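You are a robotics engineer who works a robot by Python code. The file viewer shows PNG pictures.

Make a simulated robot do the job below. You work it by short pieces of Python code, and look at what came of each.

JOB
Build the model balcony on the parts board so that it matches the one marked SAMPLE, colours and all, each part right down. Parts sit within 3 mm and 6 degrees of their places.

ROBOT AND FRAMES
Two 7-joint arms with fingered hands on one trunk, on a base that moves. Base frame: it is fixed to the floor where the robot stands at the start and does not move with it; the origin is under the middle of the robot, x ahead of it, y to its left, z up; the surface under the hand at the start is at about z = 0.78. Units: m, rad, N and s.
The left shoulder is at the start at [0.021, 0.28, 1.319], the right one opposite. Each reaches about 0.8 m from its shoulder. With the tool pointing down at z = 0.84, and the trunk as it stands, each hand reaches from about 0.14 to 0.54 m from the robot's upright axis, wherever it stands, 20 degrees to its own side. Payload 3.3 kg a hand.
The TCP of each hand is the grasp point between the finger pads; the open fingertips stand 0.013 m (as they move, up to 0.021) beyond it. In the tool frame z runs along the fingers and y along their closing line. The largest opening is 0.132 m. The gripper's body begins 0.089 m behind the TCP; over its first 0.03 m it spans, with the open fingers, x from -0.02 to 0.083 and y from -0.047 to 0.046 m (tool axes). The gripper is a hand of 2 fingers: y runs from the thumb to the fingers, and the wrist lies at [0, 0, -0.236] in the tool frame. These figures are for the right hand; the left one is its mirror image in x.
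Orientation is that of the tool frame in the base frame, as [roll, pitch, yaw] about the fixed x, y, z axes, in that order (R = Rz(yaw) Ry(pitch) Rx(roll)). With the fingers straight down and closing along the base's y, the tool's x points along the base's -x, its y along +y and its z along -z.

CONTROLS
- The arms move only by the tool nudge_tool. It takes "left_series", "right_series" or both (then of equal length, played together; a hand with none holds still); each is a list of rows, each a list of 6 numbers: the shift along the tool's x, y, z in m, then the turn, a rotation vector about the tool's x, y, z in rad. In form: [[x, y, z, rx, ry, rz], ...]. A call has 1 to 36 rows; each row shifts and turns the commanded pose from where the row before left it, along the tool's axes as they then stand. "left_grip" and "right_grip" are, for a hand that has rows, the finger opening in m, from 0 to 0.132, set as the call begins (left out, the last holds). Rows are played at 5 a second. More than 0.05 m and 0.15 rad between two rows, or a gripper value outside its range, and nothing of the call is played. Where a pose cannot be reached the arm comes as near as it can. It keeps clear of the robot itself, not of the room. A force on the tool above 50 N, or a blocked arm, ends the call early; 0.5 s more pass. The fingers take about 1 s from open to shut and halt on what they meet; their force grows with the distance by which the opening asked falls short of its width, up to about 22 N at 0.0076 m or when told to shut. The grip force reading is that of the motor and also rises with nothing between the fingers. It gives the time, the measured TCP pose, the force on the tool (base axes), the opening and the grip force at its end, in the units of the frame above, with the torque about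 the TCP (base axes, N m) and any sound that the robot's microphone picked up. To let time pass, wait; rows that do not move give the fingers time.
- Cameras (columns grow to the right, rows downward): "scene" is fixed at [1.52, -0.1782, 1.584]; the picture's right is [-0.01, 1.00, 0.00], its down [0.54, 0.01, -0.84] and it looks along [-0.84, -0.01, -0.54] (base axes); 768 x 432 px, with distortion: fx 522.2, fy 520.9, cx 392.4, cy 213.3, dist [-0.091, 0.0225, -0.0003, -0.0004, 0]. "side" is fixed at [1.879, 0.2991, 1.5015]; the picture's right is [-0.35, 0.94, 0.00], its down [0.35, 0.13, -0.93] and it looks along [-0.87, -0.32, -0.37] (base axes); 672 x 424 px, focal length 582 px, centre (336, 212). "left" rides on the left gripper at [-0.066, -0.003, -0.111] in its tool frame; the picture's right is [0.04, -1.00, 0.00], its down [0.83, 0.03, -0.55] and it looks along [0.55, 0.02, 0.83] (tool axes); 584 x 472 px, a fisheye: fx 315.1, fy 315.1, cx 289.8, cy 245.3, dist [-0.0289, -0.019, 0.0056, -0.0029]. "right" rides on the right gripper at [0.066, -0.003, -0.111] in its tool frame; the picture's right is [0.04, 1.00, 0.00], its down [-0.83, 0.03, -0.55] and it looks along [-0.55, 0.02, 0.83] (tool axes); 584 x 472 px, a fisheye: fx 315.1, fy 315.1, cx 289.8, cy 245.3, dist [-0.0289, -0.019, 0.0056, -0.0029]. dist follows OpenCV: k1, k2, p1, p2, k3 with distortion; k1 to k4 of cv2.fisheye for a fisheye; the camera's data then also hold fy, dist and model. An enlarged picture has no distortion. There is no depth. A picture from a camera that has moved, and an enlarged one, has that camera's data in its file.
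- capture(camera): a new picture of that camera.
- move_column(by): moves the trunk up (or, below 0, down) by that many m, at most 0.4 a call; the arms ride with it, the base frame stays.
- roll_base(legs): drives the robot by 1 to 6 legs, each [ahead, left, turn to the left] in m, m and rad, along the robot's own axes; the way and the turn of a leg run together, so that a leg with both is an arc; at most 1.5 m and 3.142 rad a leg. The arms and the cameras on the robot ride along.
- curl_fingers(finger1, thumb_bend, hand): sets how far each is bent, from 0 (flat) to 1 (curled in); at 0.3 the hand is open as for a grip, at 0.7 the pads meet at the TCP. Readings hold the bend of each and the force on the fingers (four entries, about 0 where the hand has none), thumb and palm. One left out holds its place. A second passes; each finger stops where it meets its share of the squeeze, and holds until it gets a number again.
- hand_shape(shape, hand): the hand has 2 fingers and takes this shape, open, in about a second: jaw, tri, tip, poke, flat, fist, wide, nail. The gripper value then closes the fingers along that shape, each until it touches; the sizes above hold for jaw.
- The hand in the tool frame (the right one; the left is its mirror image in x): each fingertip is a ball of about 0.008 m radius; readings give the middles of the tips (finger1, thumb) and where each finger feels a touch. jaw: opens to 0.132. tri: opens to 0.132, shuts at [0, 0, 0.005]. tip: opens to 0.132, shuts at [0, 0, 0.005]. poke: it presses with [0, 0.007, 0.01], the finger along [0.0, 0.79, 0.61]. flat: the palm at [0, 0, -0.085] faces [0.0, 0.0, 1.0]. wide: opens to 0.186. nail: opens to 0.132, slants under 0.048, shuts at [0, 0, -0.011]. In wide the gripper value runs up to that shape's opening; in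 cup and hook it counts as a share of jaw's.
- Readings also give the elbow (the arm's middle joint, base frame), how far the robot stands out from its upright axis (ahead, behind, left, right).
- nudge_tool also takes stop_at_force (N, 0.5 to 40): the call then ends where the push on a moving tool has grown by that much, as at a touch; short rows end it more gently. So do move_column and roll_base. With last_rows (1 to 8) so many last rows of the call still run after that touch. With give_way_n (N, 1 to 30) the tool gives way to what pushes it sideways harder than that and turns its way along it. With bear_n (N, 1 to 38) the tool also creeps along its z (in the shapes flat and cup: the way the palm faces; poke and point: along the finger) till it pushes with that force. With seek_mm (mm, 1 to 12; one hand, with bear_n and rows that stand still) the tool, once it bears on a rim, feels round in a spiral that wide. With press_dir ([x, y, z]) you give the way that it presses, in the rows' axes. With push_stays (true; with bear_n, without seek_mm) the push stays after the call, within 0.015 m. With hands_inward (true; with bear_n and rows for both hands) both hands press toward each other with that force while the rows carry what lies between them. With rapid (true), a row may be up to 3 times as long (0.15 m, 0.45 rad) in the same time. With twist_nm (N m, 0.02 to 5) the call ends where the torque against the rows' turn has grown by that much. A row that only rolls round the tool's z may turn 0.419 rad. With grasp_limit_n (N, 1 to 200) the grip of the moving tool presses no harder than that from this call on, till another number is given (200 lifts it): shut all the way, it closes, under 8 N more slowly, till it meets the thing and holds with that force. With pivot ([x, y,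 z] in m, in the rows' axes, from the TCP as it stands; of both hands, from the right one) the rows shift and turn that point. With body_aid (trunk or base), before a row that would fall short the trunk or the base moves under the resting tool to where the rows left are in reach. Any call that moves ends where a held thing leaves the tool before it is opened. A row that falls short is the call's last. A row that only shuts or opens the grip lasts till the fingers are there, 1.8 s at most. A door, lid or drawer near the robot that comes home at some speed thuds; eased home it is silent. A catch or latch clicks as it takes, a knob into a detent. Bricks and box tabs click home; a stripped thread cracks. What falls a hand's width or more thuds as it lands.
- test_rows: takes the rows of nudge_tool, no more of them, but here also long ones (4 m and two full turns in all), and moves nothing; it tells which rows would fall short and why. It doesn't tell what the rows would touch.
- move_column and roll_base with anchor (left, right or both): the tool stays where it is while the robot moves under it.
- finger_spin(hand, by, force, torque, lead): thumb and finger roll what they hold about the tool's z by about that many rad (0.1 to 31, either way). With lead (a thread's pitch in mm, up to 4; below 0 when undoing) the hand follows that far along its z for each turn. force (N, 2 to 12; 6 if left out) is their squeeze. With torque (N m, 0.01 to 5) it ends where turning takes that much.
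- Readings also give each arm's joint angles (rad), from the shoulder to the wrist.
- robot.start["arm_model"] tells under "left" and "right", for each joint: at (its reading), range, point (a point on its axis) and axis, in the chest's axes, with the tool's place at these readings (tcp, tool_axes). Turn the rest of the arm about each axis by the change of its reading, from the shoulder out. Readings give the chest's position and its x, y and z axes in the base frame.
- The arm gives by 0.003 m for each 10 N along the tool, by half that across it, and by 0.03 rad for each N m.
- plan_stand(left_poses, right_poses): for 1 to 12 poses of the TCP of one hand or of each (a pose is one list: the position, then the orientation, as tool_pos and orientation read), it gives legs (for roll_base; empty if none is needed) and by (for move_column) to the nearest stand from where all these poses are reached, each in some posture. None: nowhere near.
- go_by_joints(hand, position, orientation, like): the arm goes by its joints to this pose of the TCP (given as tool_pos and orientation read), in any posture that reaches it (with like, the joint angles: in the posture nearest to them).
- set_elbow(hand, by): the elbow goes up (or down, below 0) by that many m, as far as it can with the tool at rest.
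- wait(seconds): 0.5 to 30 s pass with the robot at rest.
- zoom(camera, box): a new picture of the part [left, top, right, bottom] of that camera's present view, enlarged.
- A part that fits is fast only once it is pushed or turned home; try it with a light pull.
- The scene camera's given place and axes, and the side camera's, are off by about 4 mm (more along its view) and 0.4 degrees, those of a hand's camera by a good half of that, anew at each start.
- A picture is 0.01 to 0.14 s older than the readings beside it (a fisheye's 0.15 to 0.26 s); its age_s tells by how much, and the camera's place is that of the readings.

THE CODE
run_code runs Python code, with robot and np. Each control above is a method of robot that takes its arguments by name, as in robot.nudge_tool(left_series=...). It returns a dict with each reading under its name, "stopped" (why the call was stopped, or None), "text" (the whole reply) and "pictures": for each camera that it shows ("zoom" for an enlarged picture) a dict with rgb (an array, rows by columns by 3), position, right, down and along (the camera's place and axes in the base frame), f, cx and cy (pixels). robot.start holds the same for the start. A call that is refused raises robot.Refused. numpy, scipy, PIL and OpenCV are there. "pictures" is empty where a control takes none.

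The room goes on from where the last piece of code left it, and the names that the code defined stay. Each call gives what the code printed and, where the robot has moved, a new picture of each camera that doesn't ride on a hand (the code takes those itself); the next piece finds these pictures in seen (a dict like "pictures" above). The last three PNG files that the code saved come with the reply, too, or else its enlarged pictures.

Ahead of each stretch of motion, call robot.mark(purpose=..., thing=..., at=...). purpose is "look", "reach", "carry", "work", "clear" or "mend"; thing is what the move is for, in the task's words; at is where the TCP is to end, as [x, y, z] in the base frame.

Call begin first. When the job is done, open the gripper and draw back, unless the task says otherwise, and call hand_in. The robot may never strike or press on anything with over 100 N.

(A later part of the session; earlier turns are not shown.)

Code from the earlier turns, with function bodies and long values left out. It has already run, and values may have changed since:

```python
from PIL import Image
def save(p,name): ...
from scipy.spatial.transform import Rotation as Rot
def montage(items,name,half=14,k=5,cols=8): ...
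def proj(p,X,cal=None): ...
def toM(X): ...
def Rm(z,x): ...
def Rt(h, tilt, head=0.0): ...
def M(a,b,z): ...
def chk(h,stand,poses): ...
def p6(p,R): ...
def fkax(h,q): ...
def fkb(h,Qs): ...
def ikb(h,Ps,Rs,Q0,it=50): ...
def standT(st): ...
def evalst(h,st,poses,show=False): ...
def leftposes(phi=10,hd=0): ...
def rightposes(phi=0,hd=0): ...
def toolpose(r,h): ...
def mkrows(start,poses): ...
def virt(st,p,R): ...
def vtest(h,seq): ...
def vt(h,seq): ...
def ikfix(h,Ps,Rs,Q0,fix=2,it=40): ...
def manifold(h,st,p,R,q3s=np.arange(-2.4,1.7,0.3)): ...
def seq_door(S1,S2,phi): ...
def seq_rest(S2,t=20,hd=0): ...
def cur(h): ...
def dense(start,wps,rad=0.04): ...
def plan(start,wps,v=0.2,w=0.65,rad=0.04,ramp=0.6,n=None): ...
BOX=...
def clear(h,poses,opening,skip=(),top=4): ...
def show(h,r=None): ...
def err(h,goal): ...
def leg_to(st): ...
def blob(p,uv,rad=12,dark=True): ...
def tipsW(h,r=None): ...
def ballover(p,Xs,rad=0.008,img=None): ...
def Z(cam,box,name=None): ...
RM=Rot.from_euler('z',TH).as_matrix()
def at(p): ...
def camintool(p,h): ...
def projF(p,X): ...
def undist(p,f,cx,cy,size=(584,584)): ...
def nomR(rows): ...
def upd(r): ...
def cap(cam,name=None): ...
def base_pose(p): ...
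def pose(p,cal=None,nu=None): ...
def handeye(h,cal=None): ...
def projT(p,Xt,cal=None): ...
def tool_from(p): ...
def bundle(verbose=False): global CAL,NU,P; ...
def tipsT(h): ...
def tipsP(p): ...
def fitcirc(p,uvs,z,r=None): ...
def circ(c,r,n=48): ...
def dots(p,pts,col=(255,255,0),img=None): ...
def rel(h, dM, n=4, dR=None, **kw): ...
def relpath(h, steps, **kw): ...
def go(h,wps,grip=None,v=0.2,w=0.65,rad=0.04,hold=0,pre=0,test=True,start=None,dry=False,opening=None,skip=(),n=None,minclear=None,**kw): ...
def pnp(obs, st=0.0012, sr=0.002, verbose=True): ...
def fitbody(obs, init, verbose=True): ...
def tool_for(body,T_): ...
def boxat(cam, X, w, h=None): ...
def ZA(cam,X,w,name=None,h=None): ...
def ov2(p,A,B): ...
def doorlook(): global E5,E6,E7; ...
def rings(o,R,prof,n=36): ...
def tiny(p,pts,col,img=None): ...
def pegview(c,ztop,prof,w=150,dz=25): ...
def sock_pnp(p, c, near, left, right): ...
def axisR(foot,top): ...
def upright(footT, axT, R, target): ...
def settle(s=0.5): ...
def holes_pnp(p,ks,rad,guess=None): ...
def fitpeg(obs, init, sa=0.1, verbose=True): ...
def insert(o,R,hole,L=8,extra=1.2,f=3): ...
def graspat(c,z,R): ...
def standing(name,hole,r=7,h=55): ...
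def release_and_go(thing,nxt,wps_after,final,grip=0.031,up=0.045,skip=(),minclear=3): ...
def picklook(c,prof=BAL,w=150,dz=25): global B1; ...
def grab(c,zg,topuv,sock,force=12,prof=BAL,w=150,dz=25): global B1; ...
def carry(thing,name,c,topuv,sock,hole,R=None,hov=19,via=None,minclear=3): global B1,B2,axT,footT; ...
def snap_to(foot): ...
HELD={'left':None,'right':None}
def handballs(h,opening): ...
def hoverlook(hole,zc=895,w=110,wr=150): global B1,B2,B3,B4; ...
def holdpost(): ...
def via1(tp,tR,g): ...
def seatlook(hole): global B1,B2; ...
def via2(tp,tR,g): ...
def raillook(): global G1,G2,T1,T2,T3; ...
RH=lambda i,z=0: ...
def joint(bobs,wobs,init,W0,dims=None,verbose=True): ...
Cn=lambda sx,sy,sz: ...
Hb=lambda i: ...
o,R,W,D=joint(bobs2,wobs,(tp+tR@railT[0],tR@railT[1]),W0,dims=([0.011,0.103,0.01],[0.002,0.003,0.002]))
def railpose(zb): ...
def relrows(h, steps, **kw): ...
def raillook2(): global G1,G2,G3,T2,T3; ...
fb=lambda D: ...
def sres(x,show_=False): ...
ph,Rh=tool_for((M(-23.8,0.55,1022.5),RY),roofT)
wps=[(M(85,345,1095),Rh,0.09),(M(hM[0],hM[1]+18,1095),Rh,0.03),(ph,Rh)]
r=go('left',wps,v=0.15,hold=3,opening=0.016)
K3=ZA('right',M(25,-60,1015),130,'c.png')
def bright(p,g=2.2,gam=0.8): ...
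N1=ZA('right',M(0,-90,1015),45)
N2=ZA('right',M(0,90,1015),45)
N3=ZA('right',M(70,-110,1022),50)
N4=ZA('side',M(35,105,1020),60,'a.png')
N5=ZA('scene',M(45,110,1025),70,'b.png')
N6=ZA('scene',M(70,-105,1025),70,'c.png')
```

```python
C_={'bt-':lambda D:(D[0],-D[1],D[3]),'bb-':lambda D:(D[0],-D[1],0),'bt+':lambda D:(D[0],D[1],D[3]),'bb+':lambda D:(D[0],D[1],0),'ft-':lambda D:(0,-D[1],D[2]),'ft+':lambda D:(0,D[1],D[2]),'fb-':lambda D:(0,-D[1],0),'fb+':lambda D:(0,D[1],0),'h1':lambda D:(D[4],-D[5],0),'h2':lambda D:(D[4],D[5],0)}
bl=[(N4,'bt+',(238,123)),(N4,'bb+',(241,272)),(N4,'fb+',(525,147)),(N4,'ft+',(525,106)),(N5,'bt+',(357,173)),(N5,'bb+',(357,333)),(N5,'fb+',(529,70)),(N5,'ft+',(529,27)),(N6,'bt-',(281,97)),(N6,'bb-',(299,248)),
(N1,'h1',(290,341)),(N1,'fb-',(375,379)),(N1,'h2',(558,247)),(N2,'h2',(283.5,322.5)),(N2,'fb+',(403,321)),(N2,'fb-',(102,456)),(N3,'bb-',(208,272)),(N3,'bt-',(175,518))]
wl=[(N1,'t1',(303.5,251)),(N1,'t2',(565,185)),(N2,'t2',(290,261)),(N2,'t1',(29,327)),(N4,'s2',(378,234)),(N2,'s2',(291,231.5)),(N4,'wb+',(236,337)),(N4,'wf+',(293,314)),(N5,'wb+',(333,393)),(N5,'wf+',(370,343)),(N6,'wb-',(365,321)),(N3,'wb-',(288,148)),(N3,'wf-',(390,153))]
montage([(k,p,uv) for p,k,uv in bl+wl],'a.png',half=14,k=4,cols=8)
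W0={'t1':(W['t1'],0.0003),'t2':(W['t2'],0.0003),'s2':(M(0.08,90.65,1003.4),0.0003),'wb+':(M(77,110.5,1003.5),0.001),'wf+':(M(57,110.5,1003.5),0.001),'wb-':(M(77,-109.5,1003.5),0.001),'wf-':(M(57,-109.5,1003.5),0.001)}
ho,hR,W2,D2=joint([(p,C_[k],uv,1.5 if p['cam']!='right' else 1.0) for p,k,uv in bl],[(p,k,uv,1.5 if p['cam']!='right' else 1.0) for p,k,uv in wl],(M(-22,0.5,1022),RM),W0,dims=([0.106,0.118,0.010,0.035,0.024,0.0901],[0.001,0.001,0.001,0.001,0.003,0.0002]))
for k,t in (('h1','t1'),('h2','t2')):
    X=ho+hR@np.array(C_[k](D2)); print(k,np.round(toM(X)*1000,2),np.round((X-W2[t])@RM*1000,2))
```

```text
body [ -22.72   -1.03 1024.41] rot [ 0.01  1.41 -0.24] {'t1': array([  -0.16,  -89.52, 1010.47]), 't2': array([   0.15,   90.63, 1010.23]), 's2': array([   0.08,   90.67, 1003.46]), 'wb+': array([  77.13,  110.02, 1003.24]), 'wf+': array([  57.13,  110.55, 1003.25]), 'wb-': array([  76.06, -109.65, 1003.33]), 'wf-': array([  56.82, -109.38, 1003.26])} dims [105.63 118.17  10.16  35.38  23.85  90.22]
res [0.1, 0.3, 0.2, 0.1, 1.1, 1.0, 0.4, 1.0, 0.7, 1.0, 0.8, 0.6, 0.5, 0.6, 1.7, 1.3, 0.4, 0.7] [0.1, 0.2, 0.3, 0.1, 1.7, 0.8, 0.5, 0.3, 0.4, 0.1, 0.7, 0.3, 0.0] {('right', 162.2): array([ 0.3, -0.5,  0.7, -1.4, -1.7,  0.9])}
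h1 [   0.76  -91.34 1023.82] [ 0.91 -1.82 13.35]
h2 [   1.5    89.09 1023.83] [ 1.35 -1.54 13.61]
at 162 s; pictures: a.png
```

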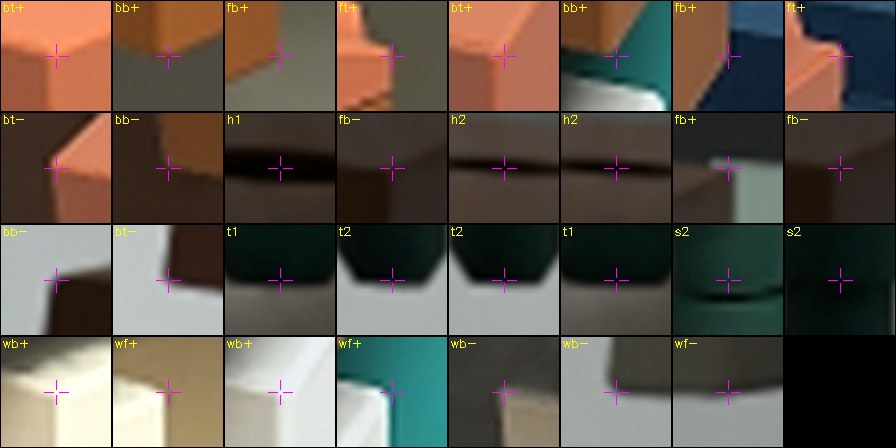

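```python
tp,tR=cur('left'); roofT=(tR.T@(ho-tp),tR.T@hR)
RY=RM@Rot.from_euler('z',-0.08,degrees=True).as_matrix()
p2,R2=tool_for((M(-23.85,0.55,1014),RY),roofT)
d=(p2-tp)@RM*1000; w=np.degrees(Rot.from_matrix(R2@tR.T).as_rotvec())@RM; print(d,w)
fr=[(0.3,0.15),(0.35,0.3),(0.25,0.35),(0.1,0.2)]
r=relrows('left',[([d[0]*f,d[1]*f,d[2]*g],list(w*f)) for f,g in fr]+[[0,0,0]]*2)
tp,tR=cur('left'); po,pR=tp+tR@roofT[0],tR@roofT[1]
print('pred',toM(po)*1000,np.degrees(Rot.from_matrix(RM.T@pR).as_rotvec()))
N1=ZA('right',M(0,-90,1012),45); N2=ZA('right',M(0,90,1012),45); N3=ZA('right',M(70,-110,1015),50)
N4=ZA('side',M(35,105,1015),60); N5=ZA('scene',M(45,110,1018),70); N6=ZA('scene',M(70,-105,1018),70)
Image.fromarray(np.hstack([bright(N1),bright(N2)])).save('a.png'); Image.fromarray(bright(N3)).save('b.png'); save(N4,'c.png')
```

```text
[-2.3091  1.7411 -8.991 ] [-0.0077 -1.409   0.1555]
left t 163.5 M [  33.9    3.  1062.7] z [ 0.495 -0.004 -0.869] y [-0.001 -1.     0.005] F [0.3, 0.0, -3.3] w 0.0145 gf 22.2 q [2.243, 0.265, -1.967, 1.955, -1.178, -0.002, 1.66]
moved [-1.7  1.9 -8.6]
pred [ -23.4313    0.4892 1014.6538] [0.004  0.2632 0.1083]
at 164 s; pictures: scene, side, a.png, b.png, c.png
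```

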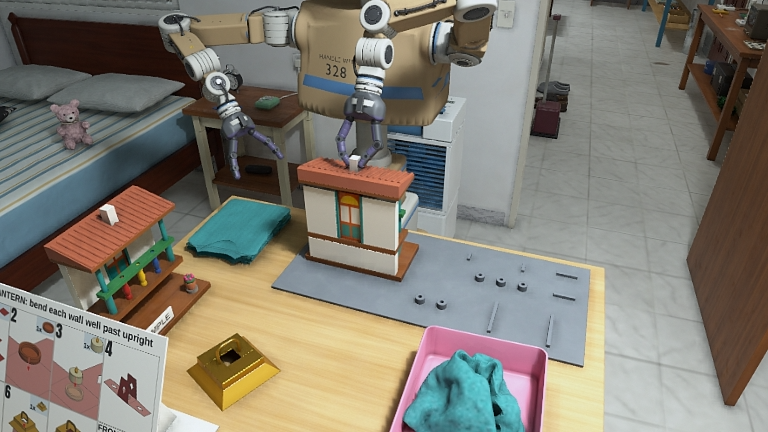

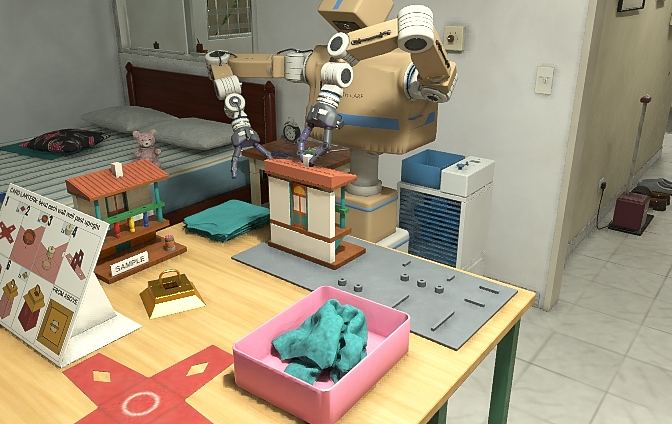

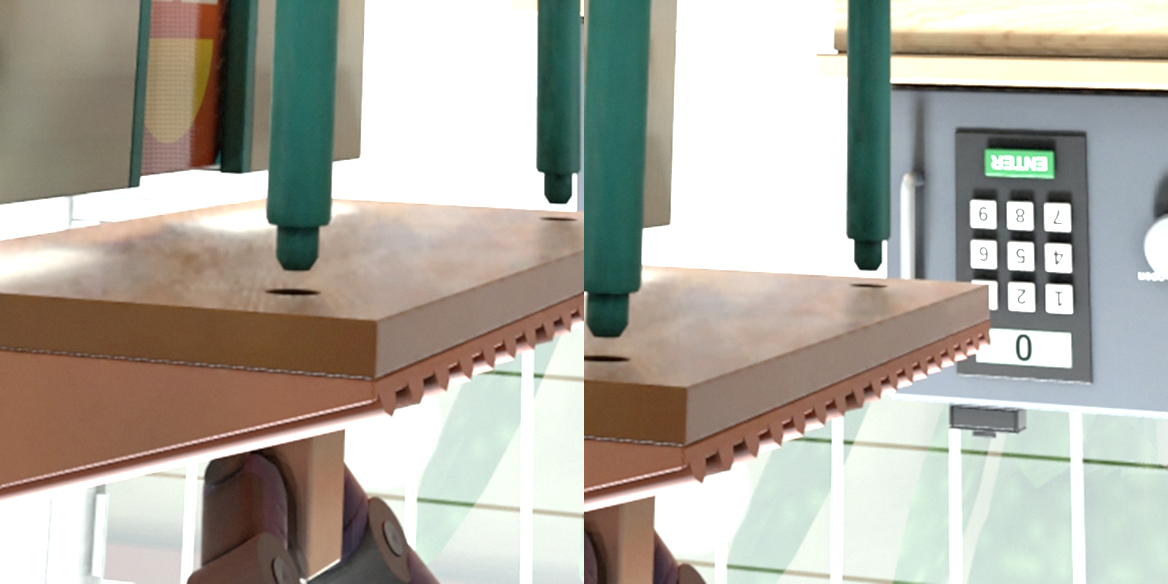

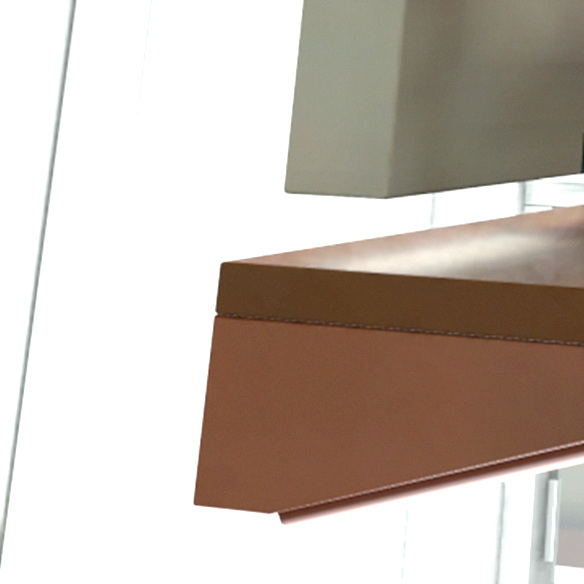

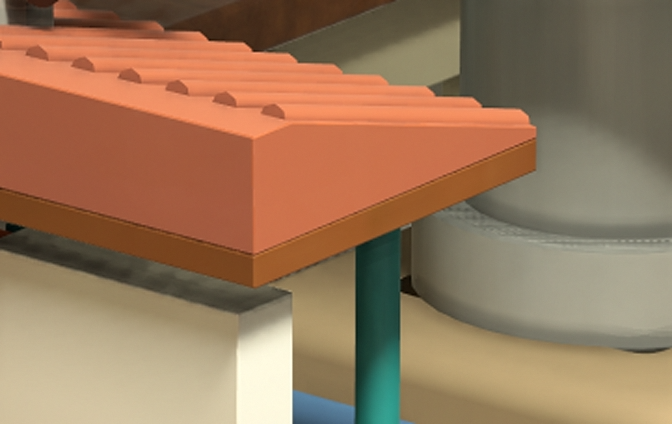

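```python
bl=[(N4,'bt+',(254,139)),(N4,'bb+',(255,287)),(N4,'fb+',(536,169)),(N4,'ft+',(536,127)),
(N1,'h1',(293.5,292)),(N1,'fb-',(377.5,320)),(N1,'h2',(558,218)),(N2,'h2',(285,286)),(N2,'fb+',(404,285)),(N2,'fb-',(104,388)),(N3,'bb-',(221,263)),(N3,'bt-',(194,504))]
wl=[(N1,'t1',(296.5,269.5)),(N1,'t2',(558,203)),(N2,'t2',(284,269)),(N2,'t1',(22,336)),(N4,'wb+',(237,315)),(N4,'wf+',(293,292)),(N3,'wb-',(285,192)),(N3,'wf-',(387,197))]
W0={k:(W2[k],0.0002) for k in ['t1','t2','wb+','wf+','wb-','wf-']}
ho2,hR2,W3,D3=joint([(p,C_[k],uv,1.5 if p['cam']!='right' else 1.0) for p,k,uv in bl],[(p,k,uv,1.5 if p['cam']!='right' else 1.0) for p,k,uv in wl],(po,pR),W0,dims=(list(D2),[0.0001]*6))
for k,t in (('h1','t1'),('h2','t2')):
    X=ho2+hR2@np.array(C_[k](D3)); print(k,np.round(toM(X)*1000,2),np.round((X-W3[t])@RM*1000,2))
montage([(k,p,proj(p,ho2+hR2@np.array(C_[k](D3)))) for p,k in [(N5,'bt+'),(N5,'bb+'),(N5,'fb+'),(N6,'bt-'),(N6,'bb-')]],'a.png',half=16,k=5,cols=5)
```

```text
body [ -23.35    1.55 1014.08] rot [-0.11  0.26 -0.03] {'t1': array([  -0.13,  -89.54, 1010.53]), 't2': array([   0.2 ,   90.62, 1010.16]), 'wb+': array([  77.11,  110.07, 1003.19]), 'wf+': array([  57.14,  110.55, 1003.22]), 'wb-': array([  76.  , -109.61, 1003.24]), 'wf-': array([  56.8 , -109.36, 1003.16])} dims [105.65 118.18  10.16  35.37  23.84  90.24]
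res [1.6, 0.5, 0.9, 0.6, 0.6, 0.8, 1.0, 1.1, 1.9, 0.8, 0.6, 0.3] [0.3, 0.2, 0.5, 0.3, 0.9, 0.4, 0.5, 0.4] {('right', 163.5): array([ 0.6,  0.1,  1.1, -1.4, -0.4,  0.3])}
h1 [   0.44  -88.7  1014.14] [0.57 0.84 3.61]
h2 [   0.53   91.77 1013.81] [0.32 1.15 3.65]
at 164 s; pictures: a.png
```

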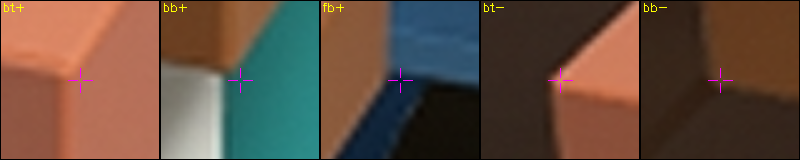

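```python
robot.mark(purpose='carry',thing='roof',at=[float(v) for v in cur('left')[0]-np.array([0,0,0.0107])])
r=relpath('left',[[-0.2,-0.25,-1.5],[-0.1,-0.15,-2]]+[[0,0,-1.5]]*5+[[0,0,-0.8]]*2,stop_at_force=6)
print(r['stopped'],r['text'][:400])
N1=ZA('right',M(0,-90,1005),45); N2=ZA('right',M(0,90,1005),45); N3=ZA('right',M(70,-110,1008),50)
N4=ZA('side',M(35,105,1008),60); N5=ZA('scene',M(45,110,1010),70); N6=ZA('scene',M(70,-105,1010),70)
Image.fromarray(np.hstack([bright(N1),bright(N2)])).save('a.png'); Image.fromarray(bright(N3)).save('b.png'); save(N4,'c.png')
```

```text
STOPPED: stopped in row 9 (left hand): the force on the tool changed by as much as was asked; the commanded pose now lies on the row's line, as far along as the tool got
left t 166.0 M [  32.8    3.2 1053.9] z [ 0.497 -0.004 -0.868] y [ 0.001 -1.     0.006] F [-1.1, 0.5, -0.7] w 0.0145 gf 21.6 q [2.22, 0.26, -1.974, 1.963, -1.175, -0.035, 1.672]
moved [-1.1  0.3 -8.8]
stopped in row 9 (left hand): the force on the tool changed by as much as was asked; the commanded pose now lies on the row's line, as far along as the tool got clock: 166.0
left_tool_pos: [0.5106, -0.2777, 1.0539]
left_orientation: [3.135, -0.52, -0.318]
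left_ft_force: [-1.1, 0.5, -0.7]
left_torque: [0.01, 0.0, 0.01]
left_gripper_width: 0.0145
left_grasp_force: 21.6
left_shape: jaw
left_bend: [0.66, 0.66]
left_finger forces: [21.9, 0.1, 0.1, 0.0, 21.6, 0.0]
left_fingertips: [[-0.0004, 0.0156, 0.0054], [0.0004, -0.0137, 0.0053]]
left_touch: [[0.0006, 0.01
at 166 s; pictures: scene, side, a.png, b.png, c.png
```

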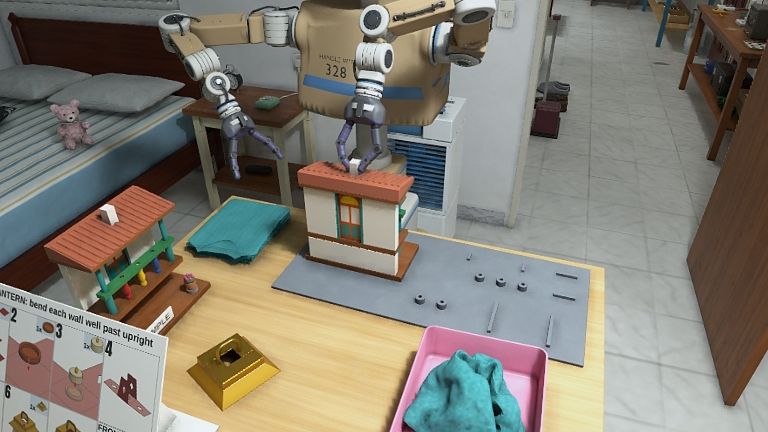

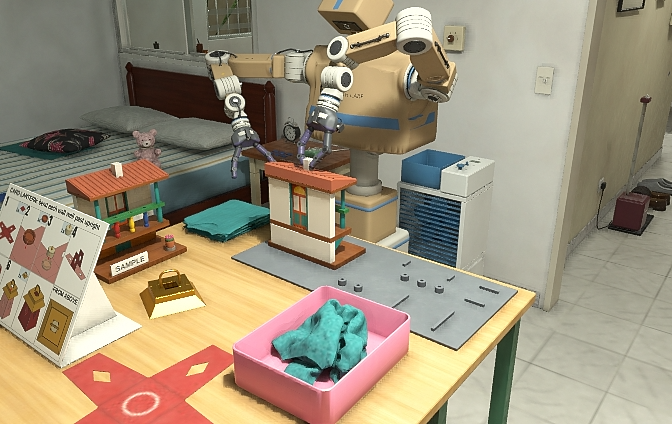

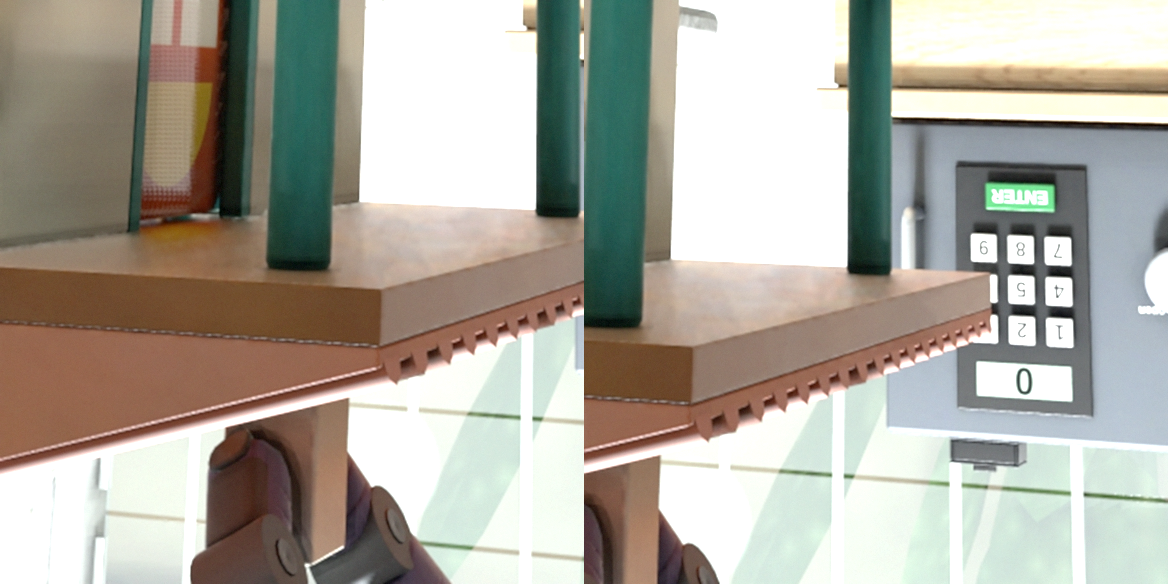

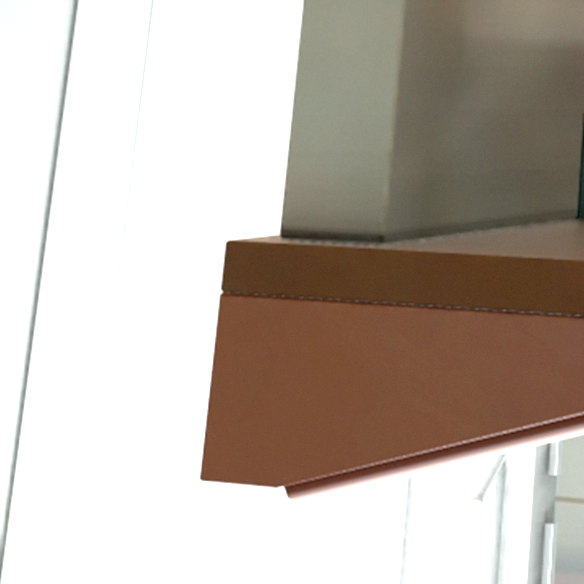

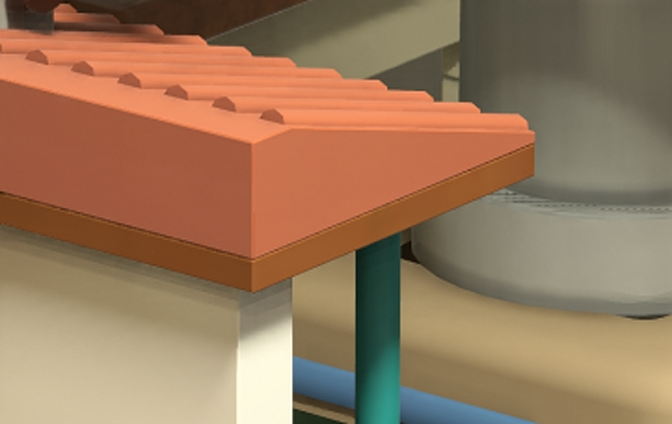

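```python
HELD['left']=None
BOX['roofF']=([-25,-119,1003],[25,120,1027]);BOX['roofB']=([25,-119,1003],[83,120,1041]);BOX['chim']=([23,-10,1003],[45,11,1063])
tp,tR=cur('left'); m=toM(tp)*1000
pe=M(-70,150,1130)
wps=[(M(m[0]-14,m[1],m[2]+55),tR,0.03),(pe,tR)]
ps=go('left',wps,v=0.16,dry=True,opening=0.046)
if ps is not None:
    robot.mark(purpose='clear',thing='roof',at=[float(v) for v in pe])
    r=upd(robot.nudge_tool(left_series=[[0]*6],left_grip=0.046)); show('left'); print(r['left_finger forces'])
    if r['left_gripper_width']>0.04:
        r=go('left',wps,v=0.16,hold=2,opening=0.046)
K1=ZA('scene',M(30,0,910),260,'a.png')
K2=ZA('side',M(30,0,910),230,'b.png')
K3=ZA('right',M(10,-40,910),260); Image.fromarray(bright(K3,1.7)[::-1,::-1]).save('c.png')
```

```text
10 rows; clear [('roofB', 2.6), ('chim', 9.3), ('roofF', 18.4), ('wallB', 45.5)]
left t 167.2 M [  32.9    3.3 1053.4] z [ 0.497 -0.004 -0.868] y [ 0.001 -1.     0.006] F [-0.2, -0.1, -0.2] w 0.0472 gf 0.1 q [2.218, 0.262, -1.976, 1.963, -1.175, -0.037, 1.672]
[0.1, 0.0, 0.0, 0.0, 0.0, 0.1]
12 rows; clear [('roofB', 2.1), ('chim', 9.2), ('roofF', 18.0), ('wallB', 45.0)]
left t 170.2 M [ -67.6  148.1 1128.6] z [ 0.497 -0.004 -0.868] y [ 0.001 -1.     0.006] F [0.6, 0.0, 0.7] w 0.0473 gf 0.0 q [2.663, 0.857, -1.969, 2.466, -1.307, 0.253, 1.571]
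err mm [ 2.36 -1.95 -1.4 ] deg [0. 0. 0.]
at 170 s; pictures: scene, side, a.png, b.png, c.png
```

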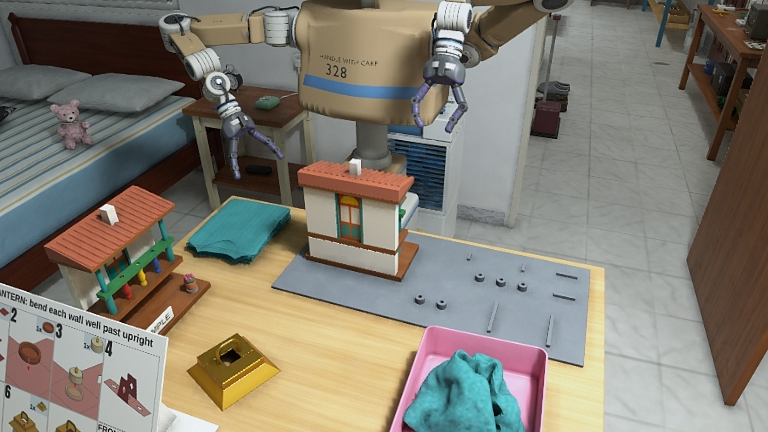

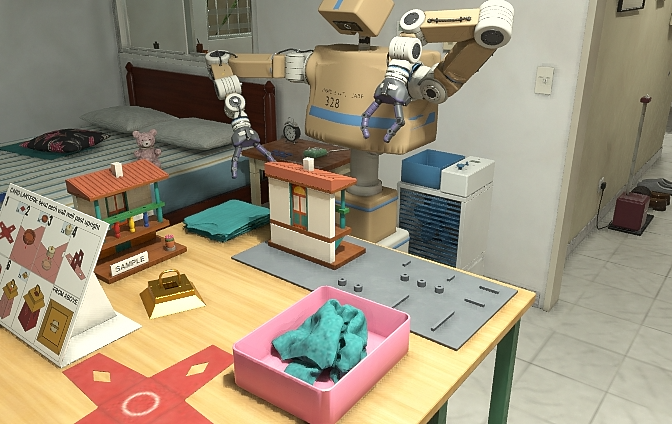

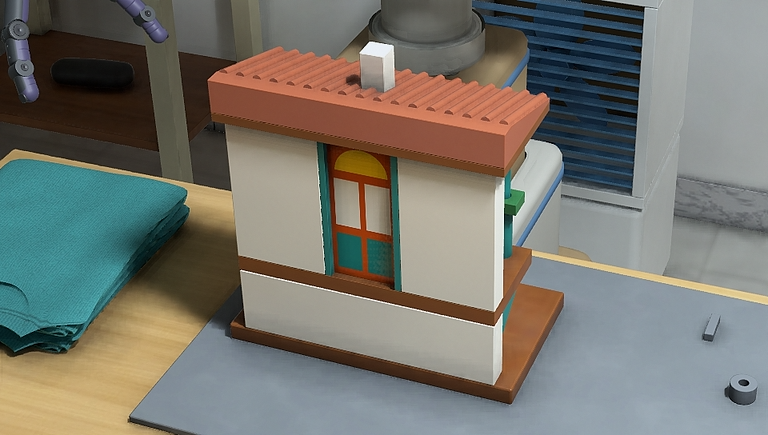

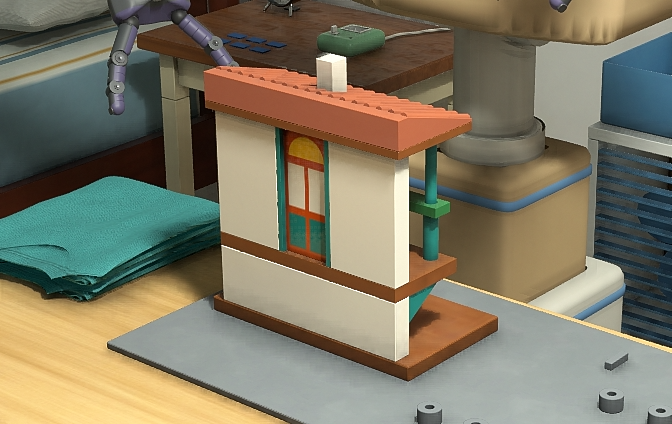

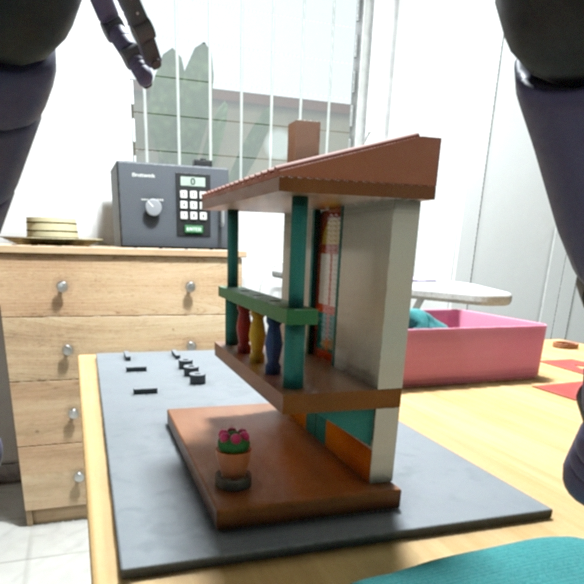

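```python
N1=ZA('right',M(0,-90,1005),45); N2=ZA('right',M(0,90,1005),45); N3=ZA('right',M(70,-110,1008),50)
N4=ZA('side',M(35,105,1008),60); N5=ZA('scene',M(45,110,1010),70); N6=ZA('scene',M(70,-105,1010),70)
fo,fR=M(-23.85,0.55,1003.4),RY
montage([(k,p,proj(p,fo+fR@np.array(C_[k](D3)))) for p,k in [(N4,'bt+'),(N4,'bb+'),(N4,'fb+'),(N4,'ft+'),(N5,'bt+'),(N5,'bb+'),(N5,'fb+'),(N6,'bt-'),(N6,'bb-'),(N1,'fb-'),(N2,'fb+'),(N3,'bb-')]],'a.png',half=16,k=5,cols=6)
Q1=ZA('right',M(0,-10,905),110)
Q2=ZA('right',M(20,-40,1000),130)
Image.fromarray(np.hstack([bright(Q1,2.0)[::-1,::-1],bright(Q2,2.0)[::-1,::-1]])).save('b.png')
Q3=cap('left'); 
try:
    Q4=ZA('left',M(0,0,900),200); Image.fromarray(np.hstack([bright(Q4,1.5)[::-1,::-1]])).save('c.png')
except Exception as e: print(e); save(Q3,'c.png')
print(N4['f'],N5['f'])
```

```text
6499.1 5721.1
at 170 s; pictures: a.png, b.png, c.png
```

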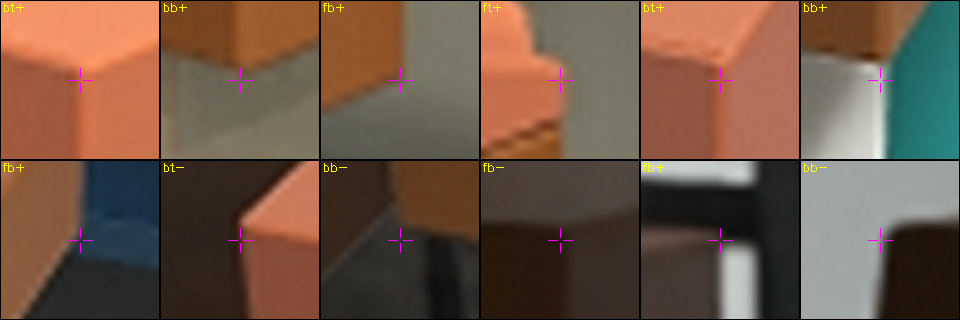

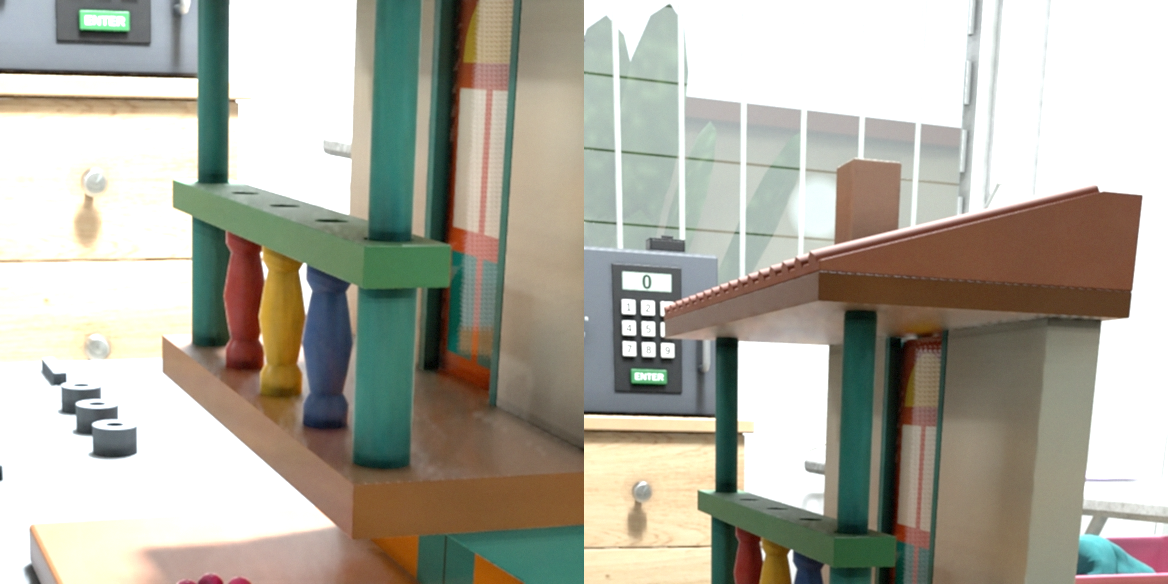

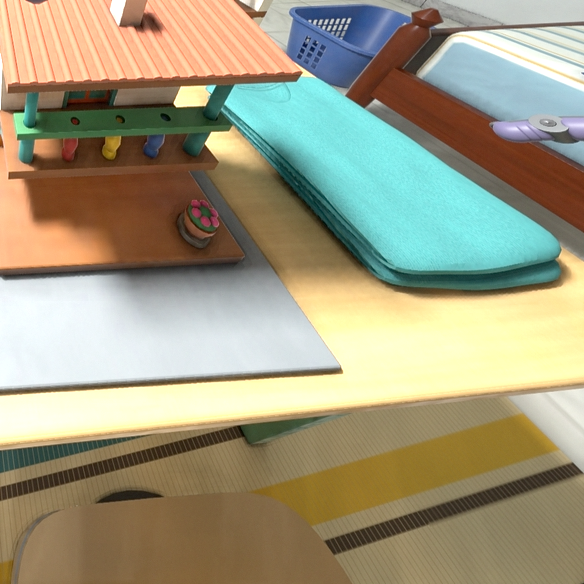

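Request:
hand_in()

```text
Handed in.
```

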